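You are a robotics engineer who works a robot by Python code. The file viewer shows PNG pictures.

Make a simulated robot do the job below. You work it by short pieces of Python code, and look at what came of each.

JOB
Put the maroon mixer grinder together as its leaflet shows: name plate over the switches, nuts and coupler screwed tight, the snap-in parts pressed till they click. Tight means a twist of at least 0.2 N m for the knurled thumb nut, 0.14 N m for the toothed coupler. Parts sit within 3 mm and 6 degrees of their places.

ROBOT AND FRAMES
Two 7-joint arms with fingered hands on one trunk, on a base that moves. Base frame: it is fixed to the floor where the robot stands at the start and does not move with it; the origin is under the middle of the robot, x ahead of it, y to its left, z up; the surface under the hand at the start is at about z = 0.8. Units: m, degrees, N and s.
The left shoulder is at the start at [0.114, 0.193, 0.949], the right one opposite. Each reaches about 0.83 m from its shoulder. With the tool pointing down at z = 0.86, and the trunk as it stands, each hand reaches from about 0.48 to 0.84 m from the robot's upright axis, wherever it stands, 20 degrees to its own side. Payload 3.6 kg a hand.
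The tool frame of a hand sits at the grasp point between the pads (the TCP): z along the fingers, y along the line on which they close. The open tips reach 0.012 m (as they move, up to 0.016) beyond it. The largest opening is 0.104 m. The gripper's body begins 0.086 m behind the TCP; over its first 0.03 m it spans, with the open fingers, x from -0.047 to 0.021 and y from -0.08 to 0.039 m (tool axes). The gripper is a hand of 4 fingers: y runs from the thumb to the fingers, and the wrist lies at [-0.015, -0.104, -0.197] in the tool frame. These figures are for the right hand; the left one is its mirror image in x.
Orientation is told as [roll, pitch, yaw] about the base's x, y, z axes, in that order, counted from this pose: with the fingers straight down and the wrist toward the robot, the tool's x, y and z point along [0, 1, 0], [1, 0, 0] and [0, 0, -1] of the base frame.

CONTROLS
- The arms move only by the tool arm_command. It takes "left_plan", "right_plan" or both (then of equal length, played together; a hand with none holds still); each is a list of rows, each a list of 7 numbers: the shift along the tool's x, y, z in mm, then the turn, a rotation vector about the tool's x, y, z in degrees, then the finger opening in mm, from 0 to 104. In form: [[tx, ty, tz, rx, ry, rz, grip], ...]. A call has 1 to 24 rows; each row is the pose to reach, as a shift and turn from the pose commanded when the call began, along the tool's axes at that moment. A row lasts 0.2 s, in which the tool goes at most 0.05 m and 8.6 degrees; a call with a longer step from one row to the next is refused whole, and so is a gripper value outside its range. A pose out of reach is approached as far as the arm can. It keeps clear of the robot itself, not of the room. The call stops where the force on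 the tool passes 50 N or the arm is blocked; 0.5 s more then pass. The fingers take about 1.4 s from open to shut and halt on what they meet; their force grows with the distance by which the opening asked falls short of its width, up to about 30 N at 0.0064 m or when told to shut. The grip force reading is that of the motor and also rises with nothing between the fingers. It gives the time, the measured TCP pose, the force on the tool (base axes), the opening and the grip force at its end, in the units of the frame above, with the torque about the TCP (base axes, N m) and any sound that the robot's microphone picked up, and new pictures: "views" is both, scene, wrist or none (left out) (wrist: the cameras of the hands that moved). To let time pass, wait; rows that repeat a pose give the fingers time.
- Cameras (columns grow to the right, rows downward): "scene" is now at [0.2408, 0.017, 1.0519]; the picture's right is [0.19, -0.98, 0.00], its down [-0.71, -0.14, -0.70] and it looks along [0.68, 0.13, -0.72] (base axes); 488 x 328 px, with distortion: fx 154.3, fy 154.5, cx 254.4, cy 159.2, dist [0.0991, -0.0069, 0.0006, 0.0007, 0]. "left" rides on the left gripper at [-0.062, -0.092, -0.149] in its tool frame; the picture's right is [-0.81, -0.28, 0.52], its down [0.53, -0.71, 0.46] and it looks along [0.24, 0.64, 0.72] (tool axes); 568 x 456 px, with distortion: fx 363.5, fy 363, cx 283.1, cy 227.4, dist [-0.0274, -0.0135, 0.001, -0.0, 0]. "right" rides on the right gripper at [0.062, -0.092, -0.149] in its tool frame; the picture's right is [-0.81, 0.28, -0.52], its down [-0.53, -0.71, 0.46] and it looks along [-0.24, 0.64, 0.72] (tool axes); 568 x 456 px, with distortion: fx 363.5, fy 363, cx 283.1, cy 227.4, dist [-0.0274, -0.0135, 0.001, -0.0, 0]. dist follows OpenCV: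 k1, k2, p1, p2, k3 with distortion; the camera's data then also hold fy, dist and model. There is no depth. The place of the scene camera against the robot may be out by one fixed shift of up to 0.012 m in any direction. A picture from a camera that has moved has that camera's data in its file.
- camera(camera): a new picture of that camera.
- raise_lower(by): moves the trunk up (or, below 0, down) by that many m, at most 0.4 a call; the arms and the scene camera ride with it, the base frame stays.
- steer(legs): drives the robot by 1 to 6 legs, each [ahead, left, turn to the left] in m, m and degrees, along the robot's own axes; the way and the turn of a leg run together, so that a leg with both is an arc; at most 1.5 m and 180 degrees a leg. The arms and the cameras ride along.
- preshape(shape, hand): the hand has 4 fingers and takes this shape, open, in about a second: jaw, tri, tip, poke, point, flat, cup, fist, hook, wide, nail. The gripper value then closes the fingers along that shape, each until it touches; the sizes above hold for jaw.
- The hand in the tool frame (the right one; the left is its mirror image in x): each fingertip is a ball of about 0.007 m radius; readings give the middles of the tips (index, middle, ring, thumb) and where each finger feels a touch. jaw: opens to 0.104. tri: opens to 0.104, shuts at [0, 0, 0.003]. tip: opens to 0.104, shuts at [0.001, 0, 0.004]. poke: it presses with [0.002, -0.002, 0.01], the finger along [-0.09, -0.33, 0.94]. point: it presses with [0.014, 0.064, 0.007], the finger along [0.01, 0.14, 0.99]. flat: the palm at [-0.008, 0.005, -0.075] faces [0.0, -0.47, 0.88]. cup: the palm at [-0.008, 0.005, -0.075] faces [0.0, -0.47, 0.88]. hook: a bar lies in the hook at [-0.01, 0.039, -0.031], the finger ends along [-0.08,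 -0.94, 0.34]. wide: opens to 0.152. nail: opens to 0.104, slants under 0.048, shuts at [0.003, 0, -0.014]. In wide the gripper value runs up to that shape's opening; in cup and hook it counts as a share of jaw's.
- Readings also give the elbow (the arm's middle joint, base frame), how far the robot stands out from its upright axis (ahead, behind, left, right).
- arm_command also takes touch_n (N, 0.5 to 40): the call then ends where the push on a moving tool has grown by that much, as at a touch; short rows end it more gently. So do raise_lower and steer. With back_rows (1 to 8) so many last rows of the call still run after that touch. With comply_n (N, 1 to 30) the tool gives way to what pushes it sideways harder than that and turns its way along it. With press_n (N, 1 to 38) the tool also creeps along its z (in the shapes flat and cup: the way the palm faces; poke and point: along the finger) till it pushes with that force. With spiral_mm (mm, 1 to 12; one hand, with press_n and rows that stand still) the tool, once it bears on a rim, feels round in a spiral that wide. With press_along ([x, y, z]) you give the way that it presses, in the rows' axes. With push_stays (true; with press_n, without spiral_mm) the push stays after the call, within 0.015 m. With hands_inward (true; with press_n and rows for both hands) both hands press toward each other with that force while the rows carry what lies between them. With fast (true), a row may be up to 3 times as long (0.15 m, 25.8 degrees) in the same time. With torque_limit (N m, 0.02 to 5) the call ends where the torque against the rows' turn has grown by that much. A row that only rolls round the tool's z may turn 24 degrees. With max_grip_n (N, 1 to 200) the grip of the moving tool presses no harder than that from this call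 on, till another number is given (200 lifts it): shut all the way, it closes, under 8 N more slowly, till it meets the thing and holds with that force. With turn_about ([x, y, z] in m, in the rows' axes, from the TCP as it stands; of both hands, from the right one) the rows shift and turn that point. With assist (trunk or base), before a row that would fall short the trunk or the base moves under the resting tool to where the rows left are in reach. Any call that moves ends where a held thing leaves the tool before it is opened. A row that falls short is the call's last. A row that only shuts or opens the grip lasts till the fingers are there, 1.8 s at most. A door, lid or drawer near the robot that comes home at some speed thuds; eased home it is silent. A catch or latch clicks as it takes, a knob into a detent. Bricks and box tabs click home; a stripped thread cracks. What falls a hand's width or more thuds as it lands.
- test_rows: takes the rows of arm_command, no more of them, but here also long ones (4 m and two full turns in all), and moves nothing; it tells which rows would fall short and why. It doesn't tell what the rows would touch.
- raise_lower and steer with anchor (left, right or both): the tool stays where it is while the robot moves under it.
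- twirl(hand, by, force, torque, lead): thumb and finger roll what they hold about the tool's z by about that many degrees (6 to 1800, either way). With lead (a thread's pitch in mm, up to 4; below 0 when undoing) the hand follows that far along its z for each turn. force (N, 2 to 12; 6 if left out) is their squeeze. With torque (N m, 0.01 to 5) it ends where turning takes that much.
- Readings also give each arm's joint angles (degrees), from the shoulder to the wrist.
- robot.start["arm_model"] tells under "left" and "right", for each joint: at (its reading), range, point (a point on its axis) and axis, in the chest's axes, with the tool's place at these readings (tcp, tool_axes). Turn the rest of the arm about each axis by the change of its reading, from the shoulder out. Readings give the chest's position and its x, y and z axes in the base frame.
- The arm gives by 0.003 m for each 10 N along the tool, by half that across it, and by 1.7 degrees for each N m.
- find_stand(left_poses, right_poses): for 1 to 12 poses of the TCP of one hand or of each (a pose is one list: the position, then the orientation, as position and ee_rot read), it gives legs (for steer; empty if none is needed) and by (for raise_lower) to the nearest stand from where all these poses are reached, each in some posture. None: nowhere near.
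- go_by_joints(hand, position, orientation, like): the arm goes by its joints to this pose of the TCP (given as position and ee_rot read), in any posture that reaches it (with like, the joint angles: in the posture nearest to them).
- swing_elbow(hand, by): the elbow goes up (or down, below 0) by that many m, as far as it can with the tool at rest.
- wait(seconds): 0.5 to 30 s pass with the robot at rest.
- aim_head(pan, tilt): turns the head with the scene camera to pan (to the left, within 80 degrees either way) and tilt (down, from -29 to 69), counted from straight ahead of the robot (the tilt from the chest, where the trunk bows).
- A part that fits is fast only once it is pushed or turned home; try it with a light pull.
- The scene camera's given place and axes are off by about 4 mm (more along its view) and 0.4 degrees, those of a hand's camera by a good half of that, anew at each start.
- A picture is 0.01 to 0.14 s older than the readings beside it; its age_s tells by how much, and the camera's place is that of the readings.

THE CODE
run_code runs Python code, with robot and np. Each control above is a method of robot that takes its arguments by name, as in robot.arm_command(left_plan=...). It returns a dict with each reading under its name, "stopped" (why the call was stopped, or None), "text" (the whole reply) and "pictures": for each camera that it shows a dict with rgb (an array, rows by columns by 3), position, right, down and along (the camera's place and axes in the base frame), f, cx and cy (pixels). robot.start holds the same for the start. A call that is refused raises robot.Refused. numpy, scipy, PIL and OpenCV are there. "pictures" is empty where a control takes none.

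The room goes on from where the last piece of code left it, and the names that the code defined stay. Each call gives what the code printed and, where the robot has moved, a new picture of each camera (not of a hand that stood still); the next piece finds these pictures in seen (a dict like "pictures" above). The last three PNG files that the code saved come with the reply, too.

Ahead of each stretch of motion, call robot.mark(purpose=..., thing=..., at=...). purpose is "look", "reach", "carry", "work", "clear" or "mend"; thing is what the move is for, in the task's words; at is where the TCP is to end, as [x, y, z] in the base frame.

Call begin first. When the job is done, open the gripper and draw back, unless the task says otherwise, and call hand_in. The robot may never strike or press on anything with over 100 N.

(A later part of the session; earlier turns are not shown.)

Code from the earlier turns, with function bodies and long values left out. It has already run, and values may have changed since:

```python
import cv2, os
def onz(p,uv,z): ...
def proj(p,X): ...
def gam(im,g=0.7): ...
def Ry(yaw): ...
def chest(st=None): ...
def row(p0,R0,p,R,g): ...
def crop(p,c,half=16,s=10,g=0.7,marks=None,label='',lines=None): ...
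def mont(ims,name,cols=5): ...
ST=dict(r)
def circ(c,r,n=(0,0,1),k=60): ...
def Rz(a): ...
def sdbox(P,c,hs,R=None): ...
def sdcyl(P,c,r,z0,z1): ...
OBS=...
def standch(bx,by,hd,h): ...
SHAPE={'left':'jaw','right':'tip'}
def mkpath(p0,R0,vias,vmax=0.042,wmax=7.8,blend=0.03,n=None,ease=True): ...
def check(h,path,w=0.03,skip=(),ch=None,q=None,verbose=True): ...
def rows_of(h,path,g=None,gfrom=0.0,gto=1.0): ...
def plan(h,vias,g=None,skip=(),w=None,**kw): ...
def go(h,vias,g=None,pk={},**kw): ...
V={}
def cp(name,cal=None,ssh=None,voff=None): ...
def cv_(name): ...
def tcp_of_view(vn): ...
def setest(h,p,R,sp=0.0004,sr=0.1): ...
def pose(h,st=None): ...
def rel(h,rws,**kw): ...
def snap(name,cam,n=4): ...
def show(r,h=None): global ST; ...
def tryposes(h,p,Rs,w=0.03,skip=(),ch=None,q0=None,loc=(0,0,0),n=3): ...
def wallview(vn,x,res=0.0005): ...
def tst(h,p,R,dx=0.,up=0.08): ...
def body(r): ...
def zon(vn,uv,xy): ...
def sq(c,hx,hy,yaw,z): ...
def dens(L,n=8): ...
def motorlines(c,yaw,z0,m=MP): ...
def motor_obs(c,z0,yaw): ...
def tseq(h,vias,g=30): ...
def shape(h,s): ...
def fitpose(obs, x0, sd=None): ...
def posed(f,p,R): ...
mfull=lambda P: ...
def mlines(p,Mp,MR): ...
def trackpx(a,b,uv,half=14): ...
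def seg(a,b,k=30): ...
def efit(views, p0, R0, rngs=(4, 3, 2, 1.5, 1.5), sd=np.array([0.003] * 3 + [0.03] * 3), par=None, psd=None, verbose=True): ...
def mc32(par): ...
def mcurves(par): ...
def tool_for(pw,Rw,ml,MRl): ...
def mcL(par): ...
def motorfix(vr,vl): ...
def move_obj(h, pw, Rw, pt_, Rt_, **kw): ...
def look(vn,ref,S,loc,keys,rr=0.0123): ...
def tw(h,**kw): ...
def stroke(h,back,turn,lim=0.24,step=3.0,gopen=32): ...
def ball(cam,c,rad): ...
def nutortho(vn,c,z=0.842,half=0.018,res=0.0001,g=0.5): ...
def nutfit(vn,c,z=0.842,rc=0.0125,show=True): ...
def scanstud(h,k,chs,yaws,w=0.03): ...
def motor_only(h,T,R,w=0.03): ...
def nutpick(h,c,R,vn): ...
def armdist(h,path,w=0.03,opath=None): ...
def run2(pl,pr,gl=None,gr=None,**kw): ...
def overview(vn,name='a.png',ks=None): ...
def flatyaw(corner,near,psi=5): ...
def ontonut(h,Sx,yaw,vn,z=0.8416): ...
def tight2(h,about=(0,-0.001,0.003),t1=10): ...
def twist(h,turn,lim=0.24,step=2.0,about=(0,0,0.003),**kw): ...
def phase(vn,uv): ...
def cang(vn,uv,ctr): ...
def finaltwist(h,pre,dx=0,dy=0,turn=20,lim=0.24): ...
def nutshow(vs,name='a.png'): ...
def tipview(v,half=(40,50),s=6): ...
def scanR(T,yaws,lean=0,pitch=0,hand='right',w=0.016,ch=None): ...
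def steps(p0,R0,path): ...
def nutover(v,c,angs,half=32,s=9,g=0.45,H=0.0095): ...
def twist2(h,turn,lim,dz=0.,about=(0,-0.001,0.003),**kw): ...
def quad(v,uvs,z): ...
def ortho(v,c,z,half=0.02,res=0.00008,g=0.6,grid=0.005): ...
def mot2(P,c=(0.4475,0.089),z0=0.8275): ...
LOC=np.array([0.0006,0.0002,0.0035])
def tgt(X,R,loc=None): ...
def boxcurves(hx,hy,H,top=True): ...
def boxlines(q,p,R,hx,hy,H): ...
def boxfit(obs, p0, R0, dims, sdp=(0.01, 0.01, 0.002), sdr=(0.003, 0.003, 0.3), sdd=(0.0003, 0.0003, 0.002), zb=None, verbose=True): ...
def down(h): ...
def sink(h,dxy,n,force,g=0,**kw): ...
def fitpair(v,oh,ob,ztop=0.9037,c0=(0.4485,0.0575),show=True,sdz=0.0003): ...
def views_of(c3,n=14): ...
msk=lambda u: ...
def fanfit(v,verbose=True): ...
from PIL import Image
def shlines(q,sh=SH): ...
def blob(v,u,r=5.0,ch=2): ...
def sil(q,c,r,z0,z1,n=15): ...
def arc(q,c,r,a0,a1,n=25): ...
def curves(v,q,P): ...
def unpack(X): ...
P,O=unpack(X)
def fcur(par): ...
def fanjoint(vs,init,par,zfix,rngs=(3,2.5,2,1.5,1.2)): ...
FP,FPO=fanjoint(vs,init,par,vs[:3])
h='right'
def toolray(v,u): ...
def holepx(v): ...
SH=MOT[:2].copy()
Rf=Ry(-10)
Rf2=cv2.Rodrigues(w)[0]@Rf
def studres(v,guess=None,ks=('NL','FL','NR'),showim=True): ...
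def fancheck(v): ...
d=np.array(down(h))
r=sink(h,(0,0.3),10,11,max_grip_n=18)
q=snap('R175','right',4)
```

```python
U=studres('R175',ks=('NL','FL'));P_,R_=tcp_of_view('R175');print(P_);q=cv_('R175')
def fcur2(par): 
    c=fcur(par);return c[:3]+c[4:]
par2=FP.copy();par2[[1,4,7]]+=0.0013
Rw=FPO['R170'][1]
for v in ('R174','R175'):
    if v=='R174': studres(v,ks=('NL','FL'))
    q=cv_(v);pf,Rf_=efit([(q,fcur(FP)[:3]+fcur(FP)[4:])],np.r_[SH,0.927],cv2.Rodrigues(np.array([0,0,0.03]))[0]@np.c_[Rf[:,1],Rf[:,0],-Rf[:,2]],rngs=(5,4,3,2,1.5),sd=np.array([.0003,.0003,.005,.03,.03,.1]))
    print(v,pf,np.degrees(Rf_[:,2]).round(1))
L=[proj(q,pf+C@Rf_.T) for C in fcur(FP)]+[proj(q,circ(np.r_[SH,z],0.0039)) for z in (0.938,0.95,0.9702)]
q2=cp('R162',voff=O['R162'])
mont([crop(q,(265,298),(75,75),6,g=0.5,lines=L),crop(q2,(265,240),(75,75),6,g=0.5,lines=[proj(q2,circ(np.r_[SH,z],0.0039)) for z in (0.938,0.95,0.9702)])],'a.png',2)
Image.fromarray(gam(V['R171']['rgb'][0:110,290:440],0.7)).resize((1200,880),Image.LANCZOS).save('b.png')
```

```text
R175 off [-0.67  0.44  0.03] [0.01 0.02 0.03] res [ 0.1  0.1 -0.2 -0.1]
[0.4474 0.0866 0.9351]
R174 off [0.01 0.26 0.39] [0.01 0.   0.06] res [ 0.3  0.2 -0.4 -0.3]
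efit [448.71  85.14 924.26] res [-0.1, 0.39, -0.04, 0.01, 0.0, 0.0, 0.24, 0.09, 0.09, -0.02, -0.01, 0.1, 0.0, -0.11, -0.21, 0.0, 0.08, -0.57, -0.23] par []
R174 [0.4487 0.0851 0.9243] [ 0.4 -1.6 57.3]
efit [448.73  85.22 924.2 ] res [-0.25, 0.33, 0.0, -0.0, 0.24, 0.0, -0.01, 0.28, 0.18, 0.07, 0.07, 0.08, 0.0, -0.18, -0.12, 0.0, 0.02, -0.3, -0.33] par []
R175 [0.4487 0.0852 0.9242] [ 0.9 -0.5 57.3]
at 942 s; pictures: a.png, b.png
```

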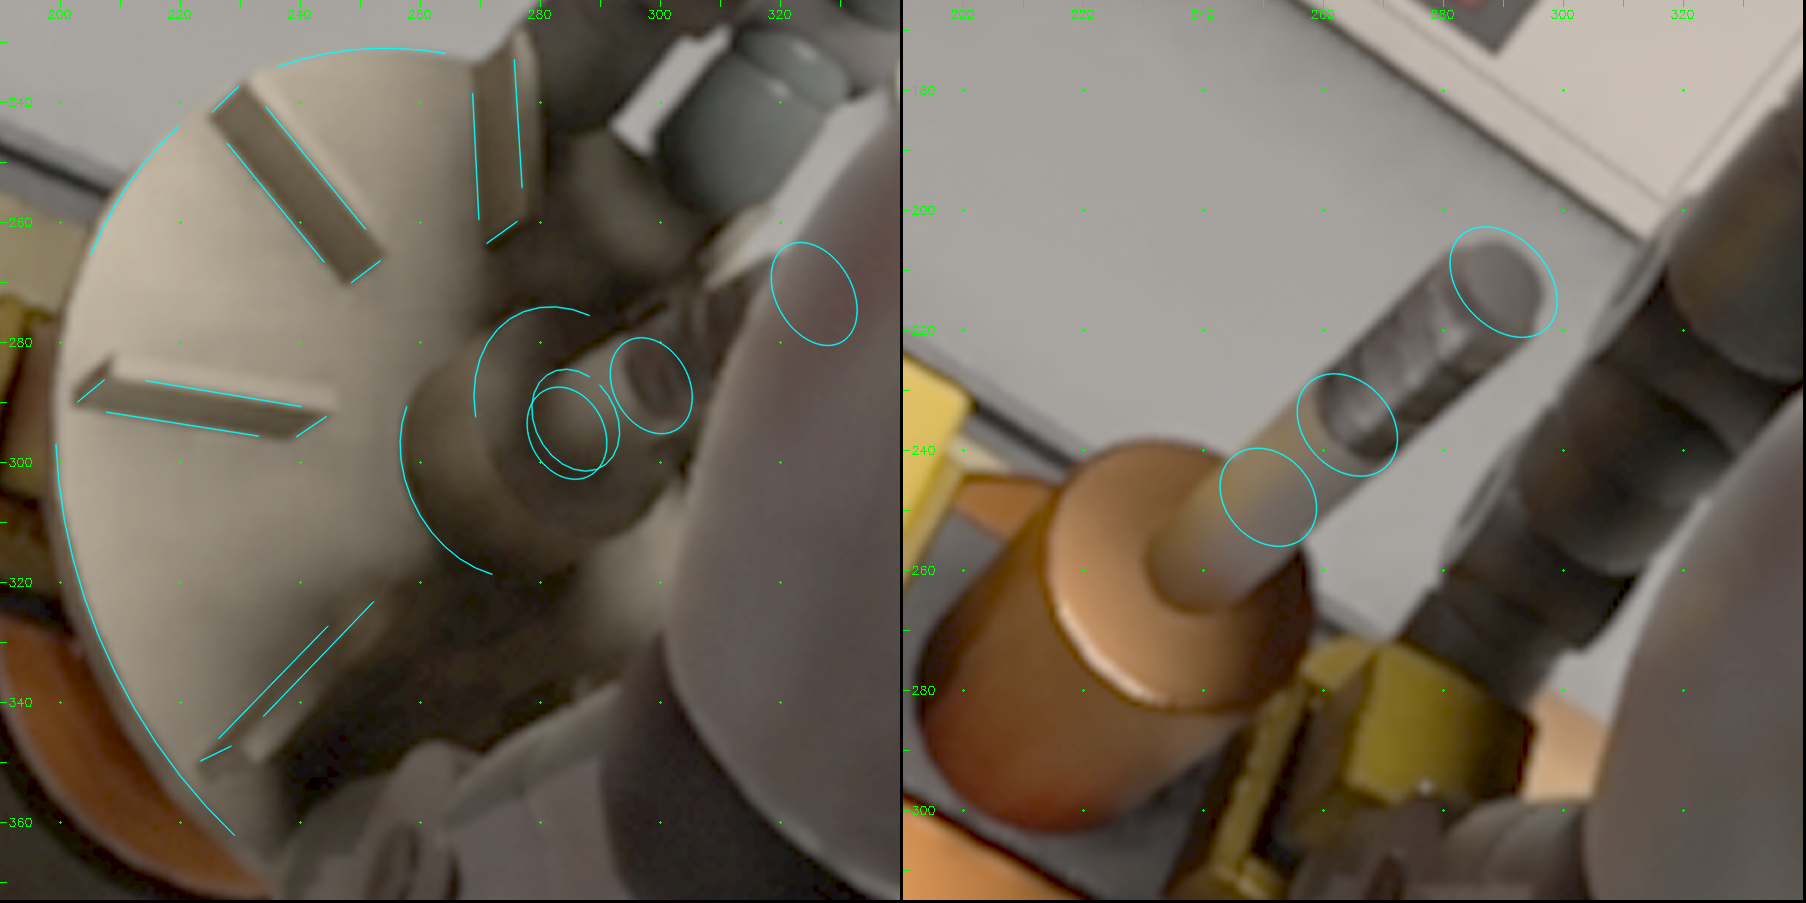

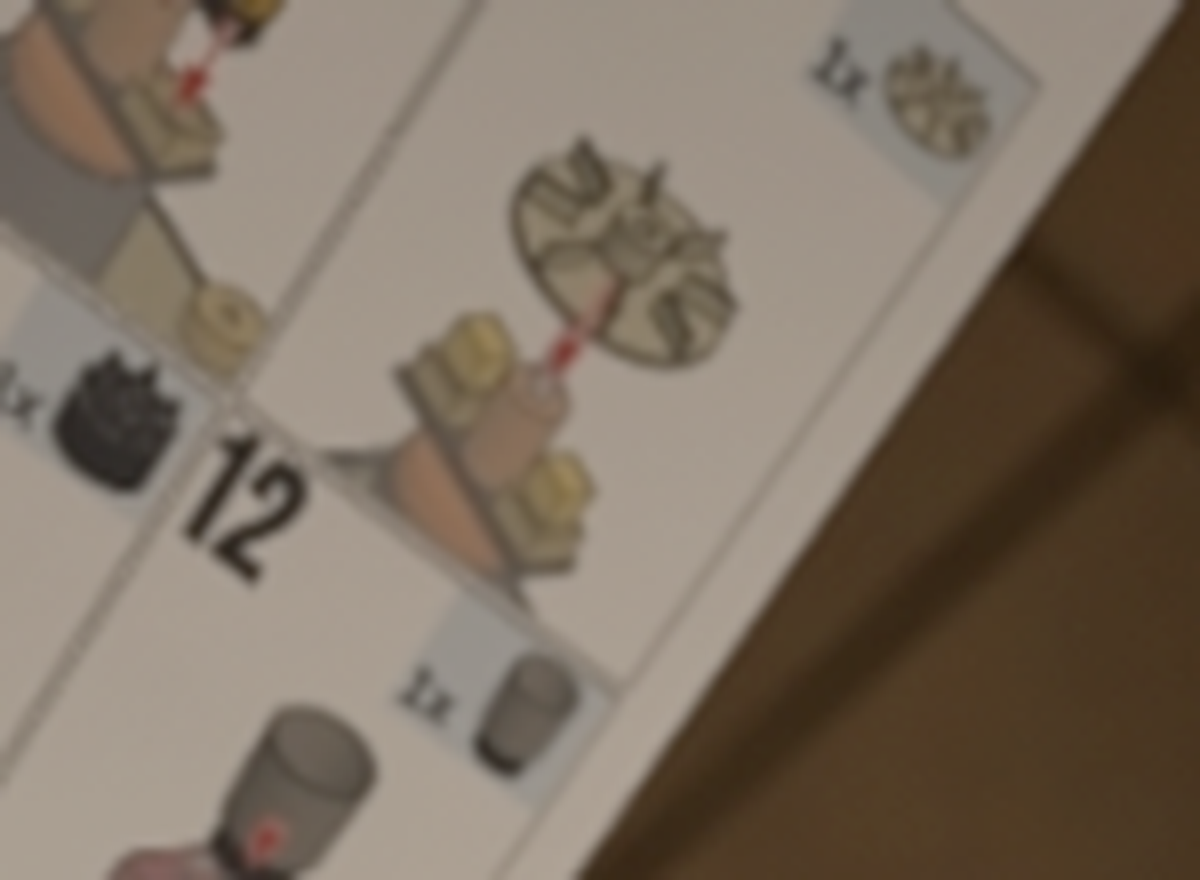

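```python
r=sink(h,(0,0.0),10,22,max_grip_n=30)
print([l for l in r['text'].split('\n') if 'heard' in l or 'sound' in l]);q=snap('R176','right',4)
studres('R176',ks=('NL','FL'));q=cv_('R176');print(tcp_of_view('R176')[0])
pf,Rf_=efit([(q,fcur(FP)[:3]+fcur(FP)[4:])],np.r_[SH,0.927],cv2.Rodrigues(np.array([0,0,0.03]))[0]@np.c_[Rf[:,1],Rf[:,0],-Rf[:,2]],rngs=(5,4,3,2,1.5),sd=np.array([.0003,.0003,.005,.03,.03,.1]))
mont([crop(q,(245,298),(110,90),4,g=0.5)],'a.png',1)
```

```text
t 944.4 right [0.4478, 0.0863, 0.9346] [-1.8, -0.9, -10.0] F [-2.4, 1.0, 21.8] T [-0.11, -0.16, 0.0] w 0.0548 gf 30.0 q [129, -2, -100, 105, -117, 96, -63] el [ 0.39 -0.19  1.19]
  >> right_touch: [[0.0081, 0.037, 0.0037], [-0.0092, 0.0372, 0.0105], -, [0.0001, -0.0366, 0.0033]]
   est [0.4478 0.0863 0.9346] [ -1.8  -0.9 -10. ]
[0.0083, 0.0372, 0.0045] [-0.001, -0.0373, 0.0026]
[]
R176 off [-0.53  0.18 -0.21] [0.01 0.02 0.02] res [ 0.1  0.1 -0.2 -0. ]
[0.4476 0.0867 0.9344]
efit [448.91  85.14 923.73] res [-0.14, 0.3, -0.08, -0.09, 0.0, 0.01, -0.1, 0.02, 0.09, 0.04, -0.01, 0.1, -0.06, -0.16, -0.13, 0.0, 0.35, -0.17, -0.28] par []
at 944 s; pictures: scene, right, a.png
```

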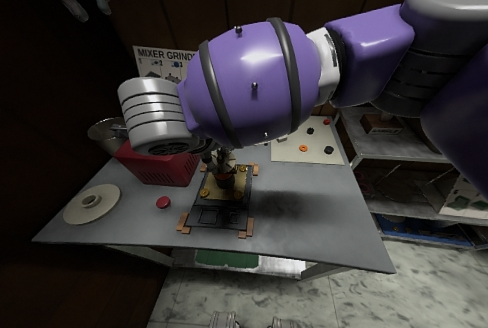

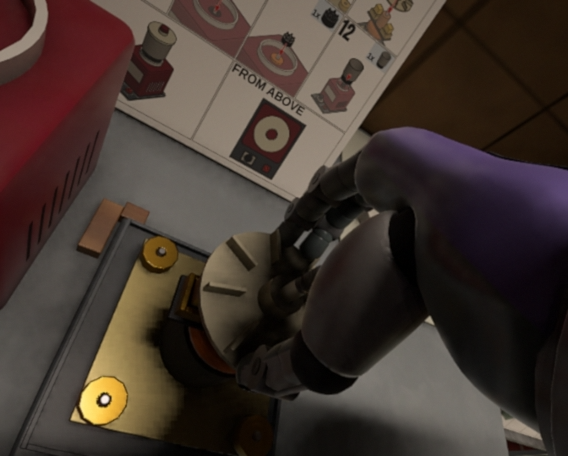

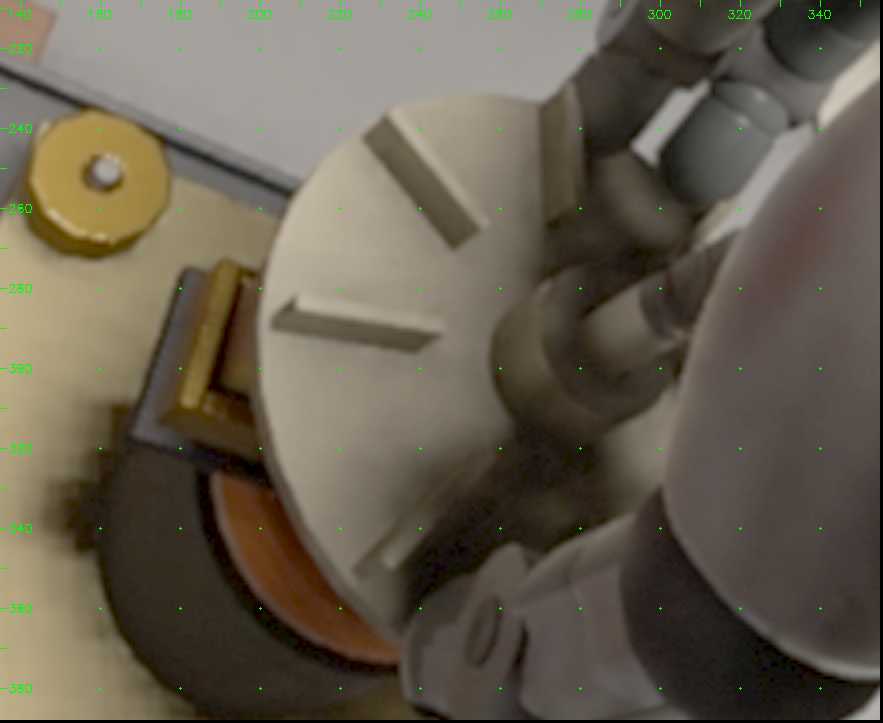

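```python
print(views_of(np.array([0.682,-0.095,0.825])))
print(views_of(np.array([0.339,0.114,0.82])))
print(views_of(np.array([0.339,0.043,0.82])))
print(views_of(np.array([0.629,-0.2705,0.822])))
print(views_of(np.array([0.801,-0.295,0.825])))
```

```text
[(0.188, 'R69', [238.0, 200.0]), (0.206, 'R4', [273.0, 185.0]), (0.207, 'R5', [273.0, 185.0]), (0.213, 'R68', [218.0, 226.0]), (0.238, 'R3', [238.0, 224.0]), (0.24, 'R16', [433.0, 250.0]), (0.242, 'R17', [433.0, 249.0]), (0.248, 'R24', [214.0, 426.0]), (0.25, 'R14', [408.0, 249.0]), (0.253, 'R10', [402.0, 256.0]), (0.255, 'R12', [399.0, 257.0]), (0.259, 'R11', [391.0, 261.0]), (0.263, 'R13', [386.0, 270.0]), (0.269, 'R15', [378.0, 262.0])]
[(0.166, 'R116', [144.0, 353.0]), (0.166, 'R129', [134.0, 333.0]), (0.166, 'R130', [139.0, 353.0]), (0.166, 'R132', [134.0, 383.0]), (0.167, 'R117', [153.0, 378.0]), (0.167, 'R133', [136.0, 384.0]), (0.167, 'R135', [133.0, 364.0]), (0.168, 'R115', [137.0, 295.0]), (0.168, 'R118', [155.0, 384.0]), (0.168, 'R126', [136.0, 335.0]), (0.168, 'R127', [137.0, 354.0]), (0.168, 'R128', [141.0, 368.0]), (0.168, 'R131', [146.0, 375.0]), (0.169, 'R134', [130.0, 334.0])]
[(0.155, 'R119', [16.0, 418.0]), (0.186, 'R29', [257.0, 438.0]), (0.202, 'R110', [302.0, 422.0]), (0.202, 'R111', [303.0, 422.0]), (0.208, 'R109', [292.0, 423.0]), (0.219, 'R108', [279.0, 426.0]), (0.219, 'R112', [338.0, 380.0]), (0.227, 'R113', [346.0, 351.0]), (0.231, 'R107', [270.0, 422.0])]
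[(0.172, 'R21', [357.0, 348.0]), (0.192, 'R140', [265.0, 230.0]), (0.193, 'R139', [265.0, 230.0]), (0.193, 'R20', [322.0, 358.0]), (0.213, 'L15', [289.0, 196.0]), (0.219, 'R138', [231.0, 241.0]), (0.244, 'R158', [260.0, 135.0]), (0.245, 'R159', [261.0, 135.0]), (0.256, 'L14', [332.0, 241.0]), (0.26, 'R157', [243.0, 162.0]), (0.318, 'R31', [92.0, 81.0]), (0.322, 'R69', [434.0, 207.0]), (0.337, 'R68', [407.0, 224.0]), (0.338, 'R24', [444.0, 388.0])]
[(0.199, 'R106', [349.0, 315.0]), (0.215, 'R42', [314.0, 208.0]), (0.227, 'R105', [313.0, 330.0]), (0.23, 'R21', [220.0, 50.0]), (0.236, 'R41', [289.0, 234.0]), (0.245, 'R20', [204.0, 84.0]), (0.286, 'R26', [510.0, 195.0]), (0.286, 'R27', [510.0, 195.0]), (0.291, 'R168', [473.0, 301.0]), (0.297, 'R165', [458.0, 306.0]), (0.297, 'R166', [459.0, 308.0]), (0.298, 'R25', [483.0, 215.0]), (0.303, 'R167', [446.0, 310.0]), (0.309, 'R169', [433.0, 315.0])]
at 944 s; pictures: none, as the robot has not moved
```

```python
ims=[]
for v in ['R69','R4','R68','R3','R16','R24','R164']:
    q=cp(v);ims.append(crop(q,proj(q,np.array([0.682,-0.095,0.82])),50,4,g=0.7,label=v))
for v in ['R140','R21','L15']:
    q=cp(v);ims.append(crop(q,proj(q,np.array([0.629,-0.2705,0.818])),40,5,g=0.5,label=v))
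for v in ['R42','R41']:
    q=cp(v);ims.append(crop(q,proj(q,np.array([0.801,-0.295,0.82])),40,5,g=0.6,label=v))
mont(ims,'a.png',4)
ims=[]
for v in ['R114','R115','R113','R112']:
    q=cp(v);ims.append(crop(q,proj(q,np.array([0.345,0.08,0.82])),(150,110),3,g=0.45,label=v))
mont(ims,'b.png',2)
print(views_of(np.array([0.72,0.33,0.93]),30))
```

```text
[(0.443, 'L0', [201.0, 198.0]), (0.475, 'R98', [492.0, 23.0]), (0.483, 'R61', [456.0, 23.0]), (0.484, 'R55', [429.0, 29.0]), (0.484, 'R56', [441.0, 18.0]), (0.484, 'R57', [439.0, 21.0]), (0.487, 'R132', [496.0, 63.0]), (0.488, 'R133', [495.0, 63.0]), (0.488, 'R136', [501.0, 97.0]), (0.494, 'R135', [510.0, 90.0]), (0.496, 'R128', [513.0, 98.0]), (0.496, 'R131', [513.0, 94.0]), (0.497, 'R117', [504.0, 85.0]), (0.497, 'R118', [504.0, 88.0]), (0.498, 'R137', [487.0, 110.0]), (0.5, 'R127', [529.0, 130.0]), (0.5, 'R130', [534.0, 134.0]), (0.502, 'R116', [528.0, 130.0]), (0.502, 'R129', [550.0, 171.0]), (0.502, 'R134', [548.0, 173.0]), (0.503, 'R126', [550.0, 172.0]), (0.506, 'L1', [249.0, 236.0]), (0.506, 'L2', [249.0, 236.0]), (0.506, 'L3', [249.0, 236.0]), (0.511, 'R114', [551.0, 248.0]), (0.515, 'L10', [234.0, 247.0]), (0.515, 'L11', [234.0, 247.0]), (0.515, 'L12', [234.0, 247.0]), (0.515, 'L4', [233.0, 247.0]), (0.515, 'L5', [233.0, 247.0])]
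at 944 s; pictures: a.png, b.png
```

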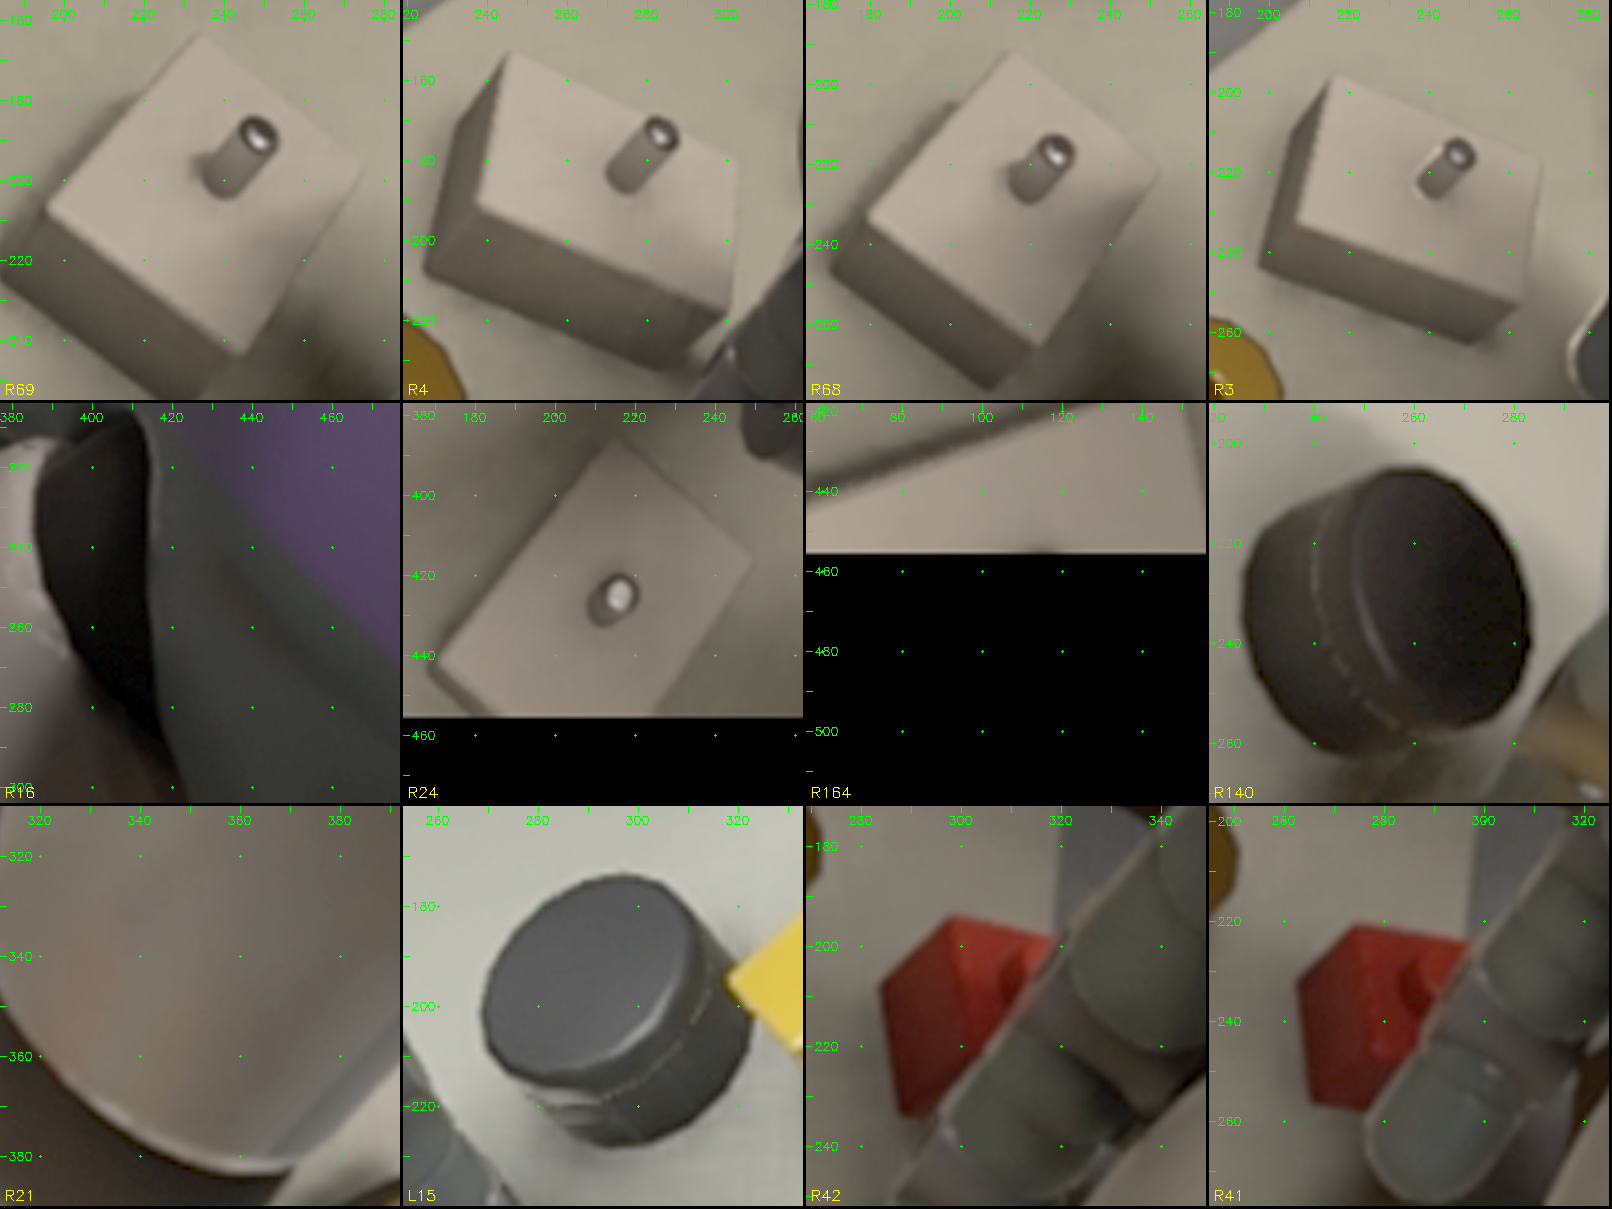

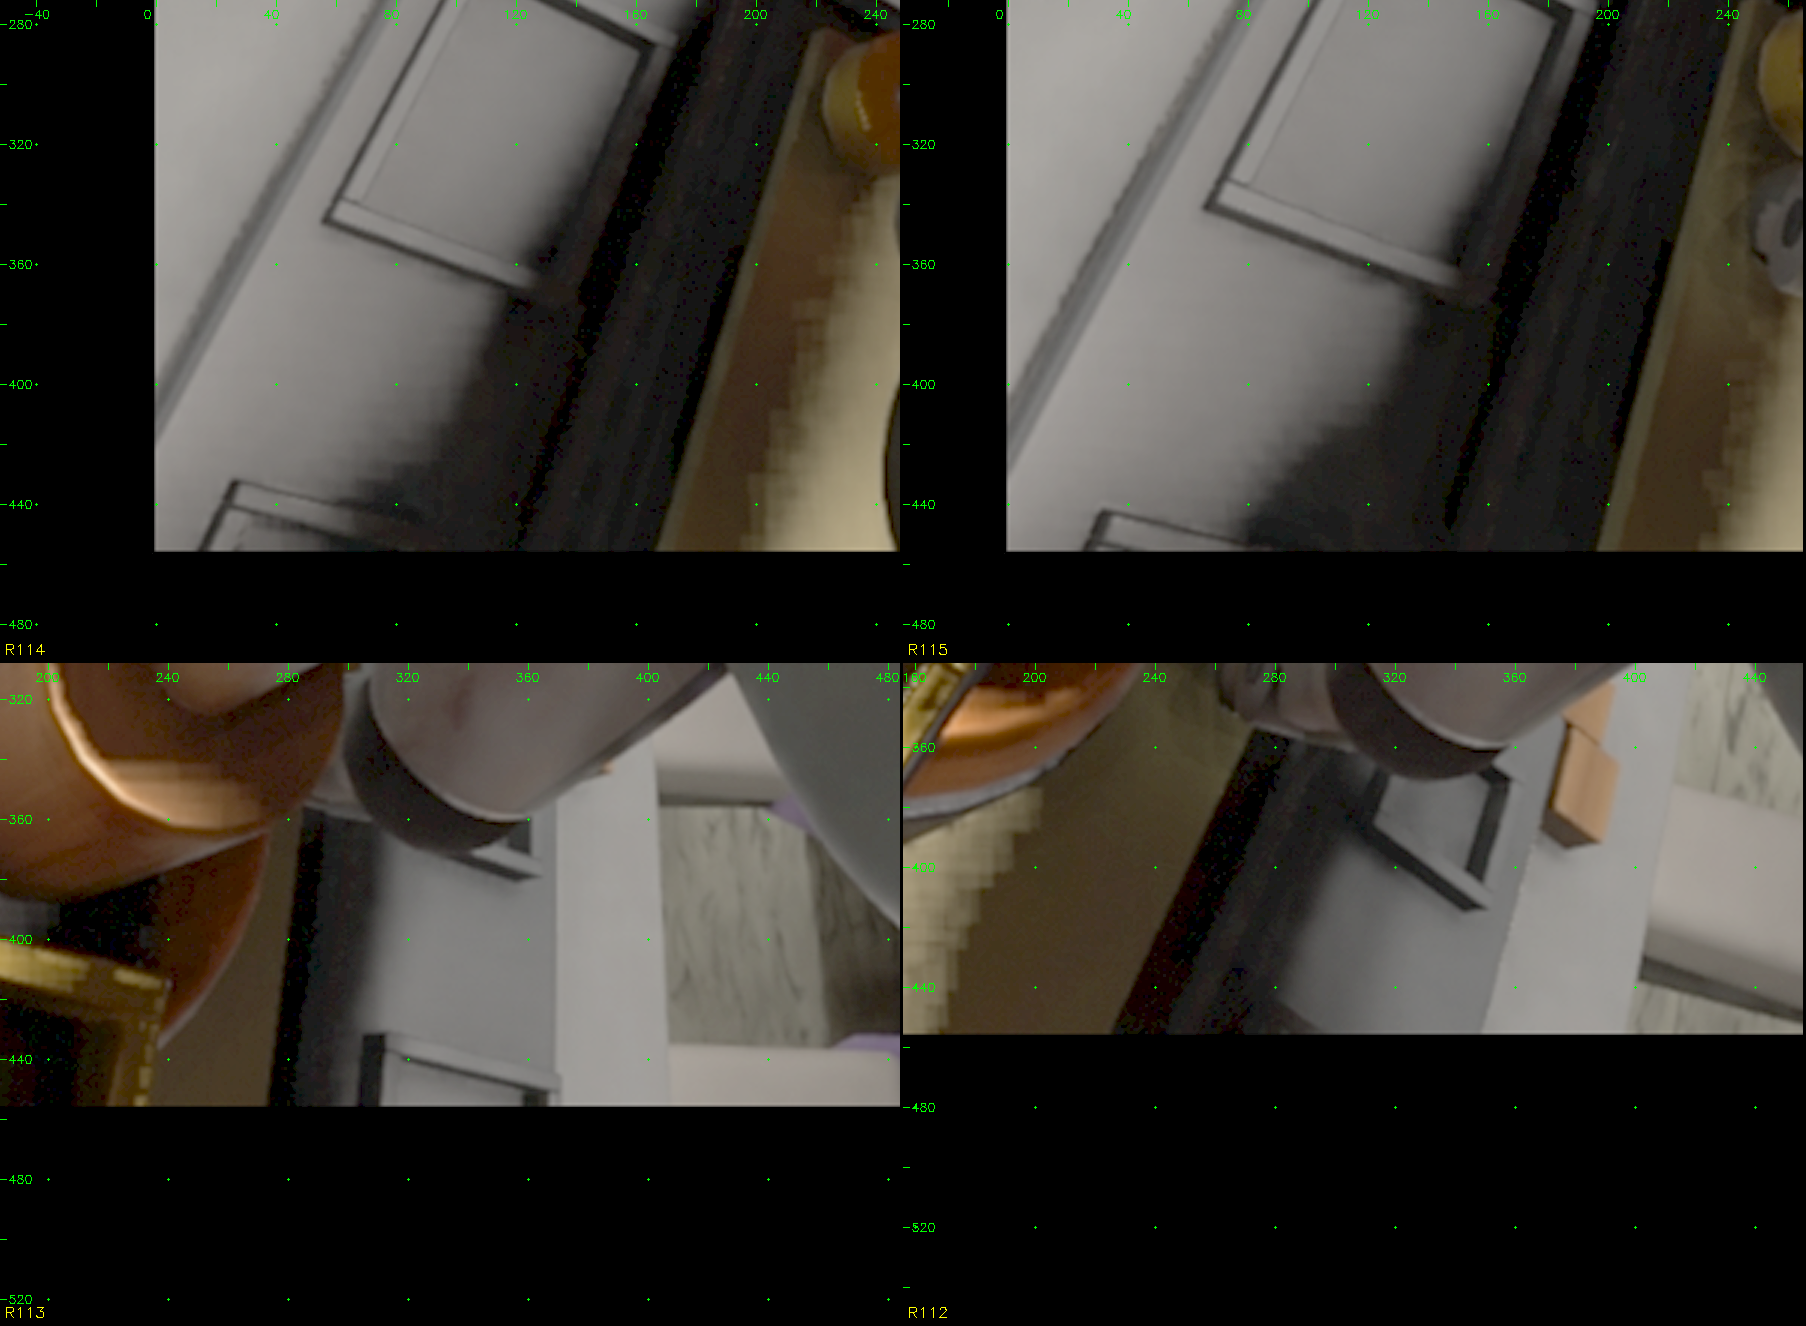

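```python
for v,us in (('R69',[(195.75,207),(234,163),(275.25,198),(244,243.75)]),('R4',[(237.25,191.25),(245.25,153),(303.5,180),(300.75,217.5)]),('R68',[(179.25,233),(215,191.5),(253.25,222),(222,265.75)])):
    print(v,onz(cv_(v),np.array(us),0.825).round(4).tolist())
for v,us in (('R114',[(58,345),(130,374)]),('R115',[(67,340),(150,372)])):
    print(v,onz(cv_(v),np.array(us,float),0.821).round(4).tolist())
mont([ortho('R114',(0.338,0.10),0.821,half=0.05,res=0.00015,g=0.4,grid=0.01),ortho('R112',(0.338,0.05),0.821,half=0.05,res=0.00015,g=0.4,grid=0.01),ortho('R129',(0.338,0.10),0.821,half=0.05,res=0.00015,g=0.4,grid=0.01)],'a.png',3)
print(chest(),ST['robot x, y, heading'])
```

```text
R69 [[0.6849, -0.0709, 0.825], [0.7034, -0.1054, 0.825], [0.677, -0.1183, 0.825], [0.6596, -0.0845, 0.825]]
R4 [[0.6593, -0.0846, 0.825], [0.6845, -0.0711, 0.825], [0.7038, -0.1053, 0.825], [0.6786, -0.1186, 0.825]]
R68 [[0.6849, -0.0713, 0.825], [0.7031, -0.1051, 0.825], [0.6768, -0.119, 0.825], [0.6593, -0.0847, 0.825]]
R114 [[0.3228, 0.0885, 0.821], [0.3569, 0.0874, 0.821]]
R115 [[0.3223, 0.0877, 0.821], [0.3563, 0.0873, 0.821]]
(array([ 0.0665, -0.0296,  1.1556]), array([[ 0.8679, -0.0003,  0.4967],
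       [ 0.0003,  1.    , -0.0001],
       [-0.4967,  0.0002,  0.8679]])) [0.0104, -0.0291, -0.0]
at 944 s; pictures: none, as the robot has not moved
```

```python
def motA(P): return np.min([mot2(P,c=(0.447,0.0864)),sdcyl(P,(0.447,0.0864),0.041,0.924,0.936),sdbox(P,(0.446,0.0875,0.8265),(0.061,0.061,0.0015))],0)
OBS['motor']=motA
SHAPE_=SHAPE['right'];SHAPE['right']='tip'
print('white pick');tryposes(h,(0.6813,-0.0949,0.82),[28,118,-62],0.05,skip=('sw','table'),loc=LOC)
print('white place');tryposes(h,(0.339,0.111,0.829),[0,30,60,90,110],0.045,skip=('table',),loc=LOC)
print('red place');tryposes(h,(0.339,0.043,0.829),[0,30,60,90],0.035,skip=('table',),loc=LOC)
for bx in (-0.05,-0.1):
    print(bx);tryposes(h,(0.339,0.111,0.829),[0,90],0.045,skip=('table',),loc=LOC,ch=standch(bx,-0.029,0,0.2))
SHAPE['right']=SHAPE_
for T,y in (((0.339,0.111,0.832),0),((0.339,0.111,0.832),90),((0.339,0.043,0.832),0),((0.339,0.043,0.832),90)):
    path=mkpath(*pose(h),[(np.array([0.447,0.086,1.0]),Ry(0)),(np.array(T)+[0,0,0.15],Ry(y)),(np.array(T),Ry(y))],vmax=0.08,wmax=20,ease=False)
    print(T,y,robot.test_rows(right_plan=rows_of(h,path,40))['text'][:500].split('\n')[0])
```

```text
white pick
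28 err 0 0 [(0.048, 'wa', 4), (0.066, 'leaflet', 2), (0.091, 'coup', 13)] [ 118.   23. -113.   68.  -99.   33. -153.]
118 err 54 18 [(0.043, 'wa', 5), (0.067, 'leaflet', 0), (0.104, 'coup', 5)] [ 107.    1. -147.    2. -164.  -91. -121.]
-62 err 0 0 [(0.019, 'leaflet', 11), (0.058, 'wa', 13), (0.078, 'coup', 1)] [ 112.   -5. -107.   36. -117.   85.  -70.]
white place
0 err 0 0 [(0.01, 'motor', 0), (0.018, 'nNL', 1), (0.037, 'nNR', 13)] [ 119.  -12. -112.  116. -129.   96.  -47.]
30 err 0 0 [(0.013, 'motor', 0), (0.016, 'nNL', 0), (0.045, 'nNR', 13)] [ 121.   -2. -115.  123. -141.   77.  -71.]
60 err 0 0 [(0.017, 'motor', 3), (0.024, 'nNL', 13), (0.046, 'brL', 3)] [ 123.    7. -116.  123. -142.   52. -101.]
90 err 0 0 [(0.022, 'motor', 7), (0.024, 'nNL', 13), (0.043, 'nNR', 5)] [ 132.    6. -124.  115. -120.   22. -141.]
110 err 0 0 [(0.016, 'motor', 8), (0.031, 'nNL', 13), (0.033, 'nNR', 5)] [ 153.  -17. -147.  107. -116.  -19. -141.]
red place
0 err 0 0 [(0.013, 'nNR', 1), (0.015, 'motor', 0), (0.063, 'brR', 2)] [ 120.   -1. -115.  129. -133.   97.  -45.]
30 err 0 0 [(0.018, 'motor', 0), (0.02, 'nNR', 0), (0.055, 'brR', 3)] [ 122.   10. -119.  134. -147.   77.  -71.]
60 err 0 0 [(0.022, 'motor', 3), (0.023, 'nNR', 13), (0.046, 'brR', 3)] [ 125.   19. -121.  132. -147.   50. -102.]
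90 err 0 0 [(0.021, 'motor', 3), (0.032, 'nNR', 13), (0.054, 'brR', 3)] [ 135.   17. -130.  124. -125.   19. -142.]
-0.05
0 err 0 0 [(0.01, 'motor', 0), (0.018, 'nNL', 1), (0.037, 'nNR', 13)] [ 119.   -7. -112.  107. -131.   88.  -57.]
90 err 1 1 [(0.024, 'motor', 7), (0.025, 'nNL', 13), (0.045, 'nNR', 5)] [ 133.    4. -128.  103.  -90.   14. -172.]
-0.1
0 err 0 0 [(0.01, 'motor', 0), (0.018, 'nNL', 1), (0.037, 'nNR', 13)] [ 119.   -4. -112.  100. -131.   82.  -65.]
90 err 57 12 [(-0.011, 'motor', 3), (0.002, 'nNR', 4), (0.012, 'nNL', 0)] [ 143.   -0. -142.   96.  -82.    3. -172.]
(0.339, 0.111, 0.832) 0 every row is in reach
(0.339, 0.111, 0.832) 90 every row is in reach
(0.339, 0.043, 0.832) 0 every row is in reach
(0.339, 0.043, 0.832) 90 every row is in reach
at 944 s; pictures: scene
```

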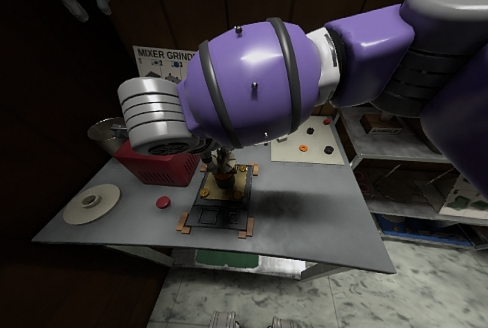

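```python
SWC=np.array([0.6813,-0.0949,0.825]);Rs=Ry(28)
P_,R_=pose(h);setest(h,P_-[0,0,0.005],Rf2,0.002,0.3)
P_,R_=pose(h)
robot.mark(purpose='clear',thing='fan',at=[0.447,0.086,1.0])
pa=mkpath(P_+[0,0,0.006],R_,[(np.array([0.4474,0.0862,0.995]),R_),(np.array([0.56,0.0,1.0]),Ry(10)),(np.array([0.6813,-0.0949,0.89]),Rs),(tgt(SWC+[0,0,0.02],Rs,(-0.0005,0,0.0035)),Rs)],blend=0.03)
check(h,pa,0.085,skip=('sw',));print(len(pa),[ (p.round(3).tolist()) for p,_ in pa])
```

```text
check right 12 rows; unreach [] clear [(0.011, 'motor', 'row0', 's4'), (0.033, 'table', 'row11', 's12'), (0.045, 'leaflet', 'row8', 's1')] q [ 114.   26.  -99.   70. -106.   42. -156.]
12 [[0.448, 0.086, 0.956], [0.453, 0.082, 0.99], [0.481, 0.06, 0.996], [0.514, 0.036, 0.998], [0.546, 0.011, 0.999], [0.575, -0.011, 0.986], [0.601, -0.032, 0.963], [0.627, -0.052, 0.939], [0.653, -0.073, 0.916], [0.676, -0.091, 0.89], [0.681, -0.095, 0.863], [0.681, -0.094, 0.848]]
at 944 s; pictures: none, as the robot has not moved
```

```python
r=robot.wait(seconds=0.5);show(r,h)
```

```text
t 944.9 right [0.4478, 0.0863, 0.9346] [-1.8, -0.9, -10.0] F [-3.5, 1.8, 22.2] T [-0.14, -0.16, -0.01] w 0.0548 gf 30.3 q [129, -2, -100, 105, -117, 96, -63] el [ 0.39 -0.19  1.19]
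  >> right_touch: [[0.008, 0.0366, 0.0036], [-0.0094, 0.0379, 0.0101], -, [0.0001, -0.0369, 0.0032]]
at 945 s; pictures: scene
```

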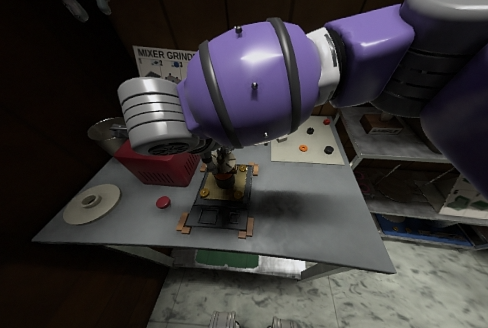

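```python
setest(h,np.array([0.4474,0.0863,0.9346-0.0070]),Rf2,0.002,0.3)
P_,R_=pose(h);Pu=P_+[0,0,0.0065]
LT=np.array([-0.0005,0,0.0035])
pa=mkpath(Pu,R_,[(np.array([0.4474,0.0862,1.005]),R_),(np.array([0.56,0.0,1.0]),Ry(10)),(np.array([0.6813,-0.0949,0.89]),Rs),(tgt(SWC+[0,0,0.02],Rs,LT),Rs)],blend=0.03)
gs=[88]*3+list(np.linspace(88,46,len(pa)-4))+[46]
rows=[row(P_,R_,Pu,R_,0),row(P_,R_,Pu,R_,88)]+[row(P_,R_,p,R,g) for (p,R),g in zip(pa,gs)]
robot.mark(purpose='clear',thing='fan',at=[0.447,0.086,1.0])
r=rel(h,rows[:2])
robot.mark(purpose='reach',thing='white rotary switch',at=[0.6813,-0.0949,0.825])
P_,R_=pose(h)
r=rel(h,[row(P_,R_,p,R,g) for (p,R),g in zip(pa,gs)],max_grip_n=10)
q=snap('R177','right',4);snap('S21','scene',4)
SWR=Rz(28);SWD=np.array([0.0144,0.01945,0.020])
mont([crop(q,(265,298),(75,75),6,g=0.6,lines=boxlines(q,SWC,SWR,*SWD))],'a.png',1)
```

```text
t 946.6 right [0.4482, 0.0856, 0.93] [-1.9, 0.0, -9.7] F [0.0, -0.2, 0.2] T [0.0, -0.01, 0.0] w 0.0897 gf 0.0 q [128, -2, -99, 105, -117, 98, -64] el [ 0.39 -0.18  1.18]
   est [0.448  0.0858 0.9309] [-1.93 -0.05 -9.79]
t 949.7 right [0.6814, -0.0926, 0.8484] [0.0, 0.0, 27.8] F [0.0, -0.1, 0.3] T [0.02, -0.01, 0.0] w 0.045 gf 0.1 q [112, 26, -96, 70, -108, 44, -156] el [ 0.37 -0.33  1.1 ]
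   est [ 0.6813 -0.0932  0.8484] [ 0.    0.   27.86]
at 950 s; pictures: scene, right, a.png
```

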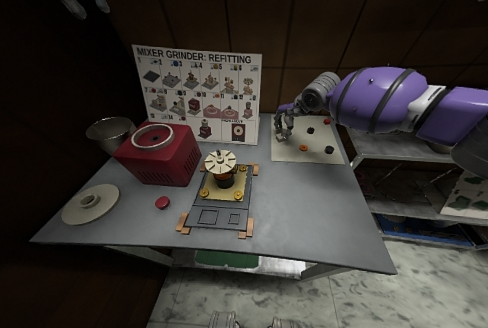

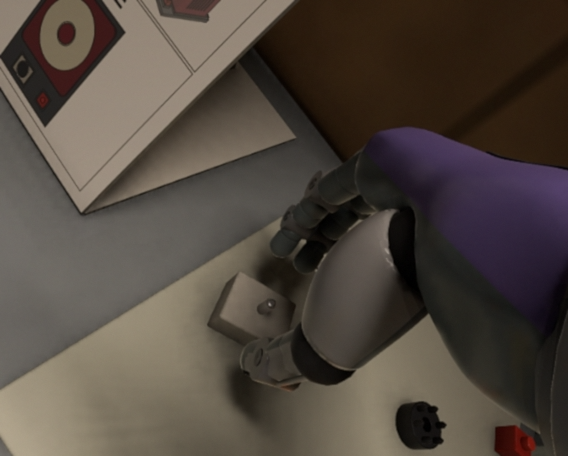

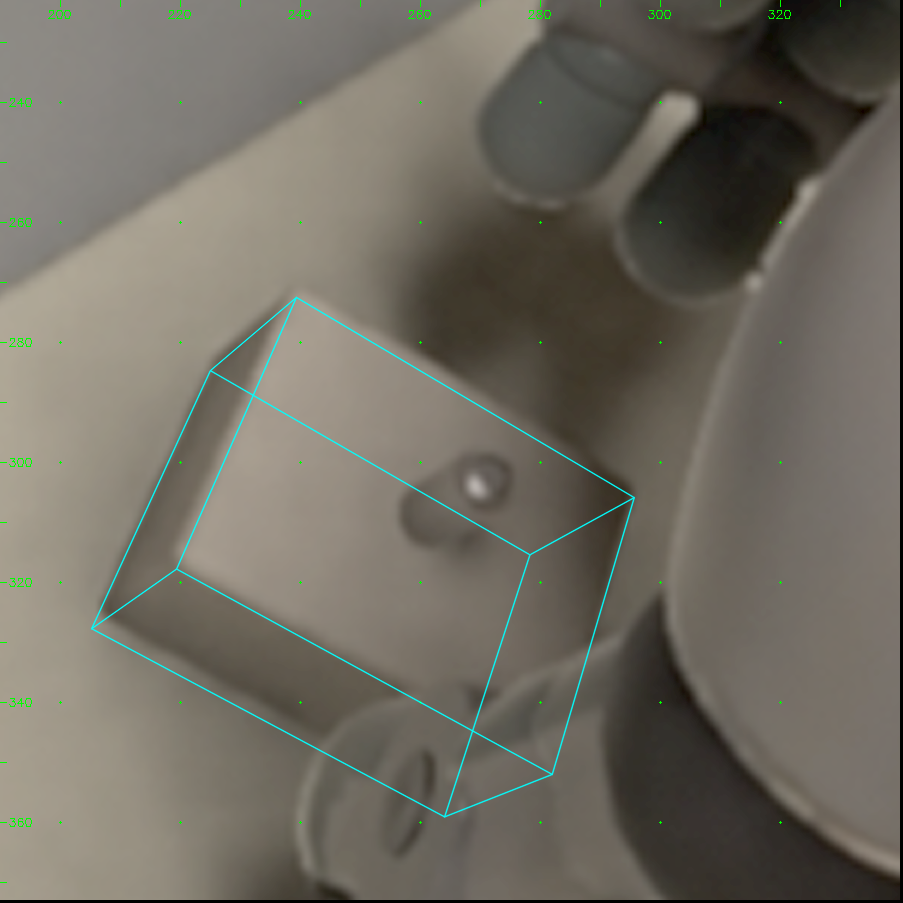

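```python
c,Rb,db=boxfit([(q,[(1,1,0,239.3,271.3),(-1,1,0,219,316),(1,-1,0,295.5,305),(-1,1,1,206,326.3),(1,1,1,225,283.5)])],SWC,SWR,SWD,sdp=(.003,.003,.0005),zb=0.805)
T=tgt(np.r_[c[:2],0.821],Rs,LT);print(T)
r=go(h,[(T,Rs)],37,pk=dict(vmax=0.012),touch_n=6)
r=rel(h,[[0,0,0,0,0,0,0]],max_grip_n=14)
q=snap('R178','right',4);print(r['right_fingertips'])
mont([crop(q,(275,295),(60,60),7,g=0.6,lines=boxlines(q,c,Rb,*db))],'a.png',1)
```

```text
box top [ 0.6818 -0.0944  0.8249] rpy [-0.   0.  27.9] dims [28.7 39.  19.7] rms 0.24
[ 0.6816 -0.0939  0.8245]
t 951.2 right [0.6805, -0.0929, 0.8252] [0.0, 0.0, 28.3] F [-0.3, 0.6, 0.3] T [0.01, 0.01, 0.0] w 0.0373 gf 0.1 q [110, 26, -96, 68, -109, 42, -157] el [ 0.37 -0.33  1.09]
   est [ 0.6813 -0.0936  0.8247] [ 0.    0.   28.09]
t 952.5 right [0.6804, -0.0928, 0.8251] [0.1, 0.0, 28.3] F [-0.4, -0.4, -0.5] T [0.0, -0.02, 0.01] w 0.025 gf 13.6 q [110, 26, -96, 68, -109, 42, -157] el [ 0.37 -0.33  1.09]
  >> right_touch: [[0.0098, 0.014, 0.0042], [-0.0089, 0.0139, 0.0037], -, [-0.0002, -0.0155, 0.0029]]
   est [ 0.681  -0.0934  0.8248] [ 0.02  0.   28.14]
[[0.009, 0.0175, 0.0033], [-0.0088, 0.019, 0.004], [-0.0249, -0.0059, -0.0601], [-0.0009, -0.021, 0.0031]]
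at 952 s; pictures: scene, right, a.png
```

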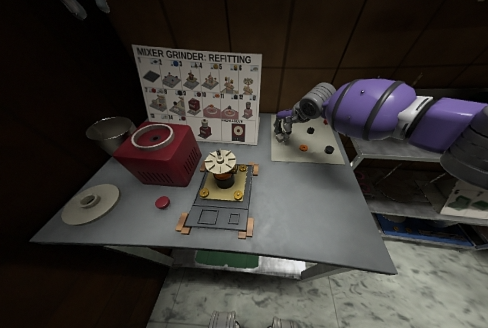

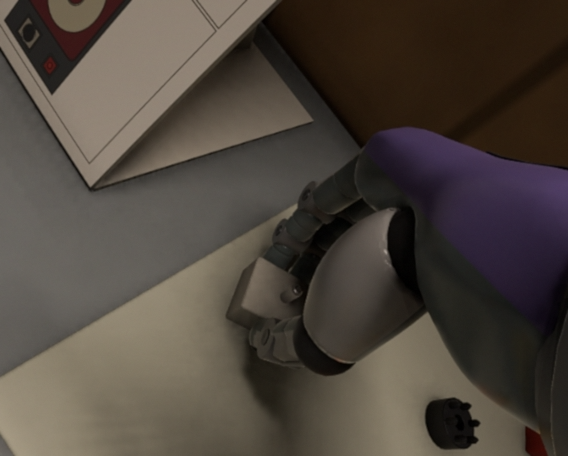

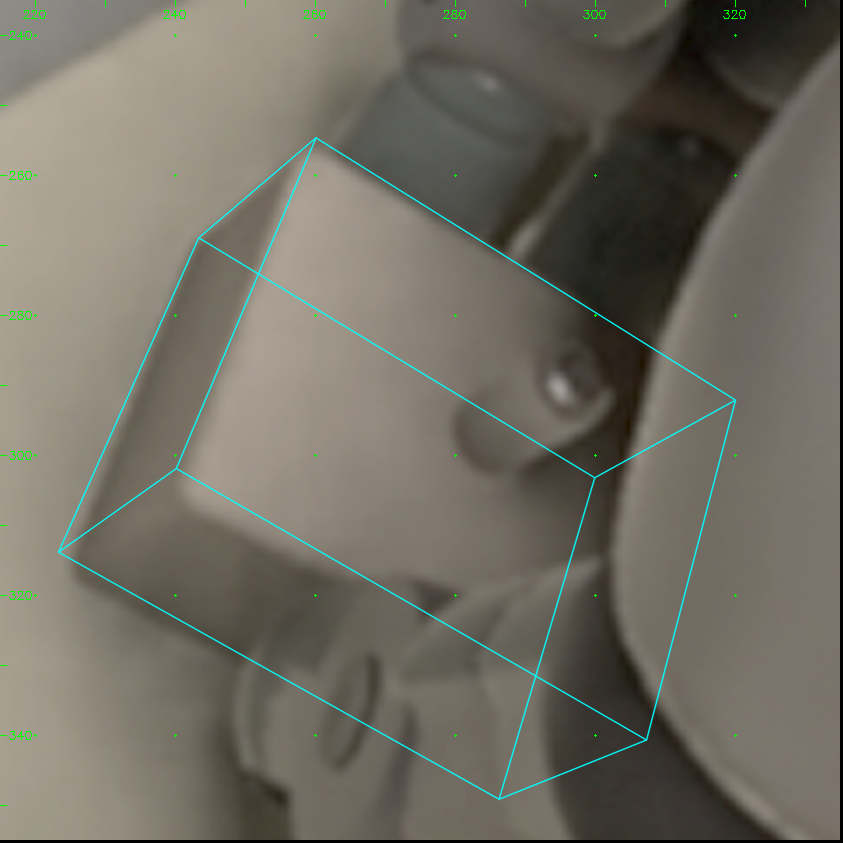

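```python
OBS.pop('sw',None)
PK=np.array([0.3393,0.111,0.821]);R0_=Ry(-3)
P_,R_=pose(h)
vias=[(P_+[0,0,0.05],R_),(np.array([0.45,-0.085,0.90]),Ry(15)),(np.array([0.335,-0.02,0.89]),Ry(3)),(np.array([0.336,0.10,0.875]),R0_),(np.array([PK[0],PK[1],0.853]),R0_)]
pa=plan(h,vias,0,w=0.03,skip=('table',),blend=0.04);print([p.round(3).tolist() for p,_ in pa])
```

```text
check right 15 rows; unreach [] clear [(0.025, 'motor', 'row14', 's0'), (0.027, 'nNL', 'row14', 's0'), (0.036, 'nNR', 'row12', 's13')] q [ 106.   -8. -100.  116. -137.  111.  -57.]
every row is in reach
[[0.68, -0.093, 0.845], [0.666, -0.093, 0.873], [0.628, -0.091, 0.881], [0.587, -0.09, 0.885], [0.546, -0.089, 0.89], [0.505, -0.087, 0.894], [0.465, -0.084, 0.898], [0.427, -0.072, 0.898], [0.391, -0.052, 0.895], [0.356, -0.031, 0.892], [0.337, -0.001, 0.888], [0.335, 0.039, 0.883], [0.336, 0.079, 0.876], [0.338, 0.103, 0.863], [0.339, 0.111, 0.853]]
at 952 s; pictures: scene
```

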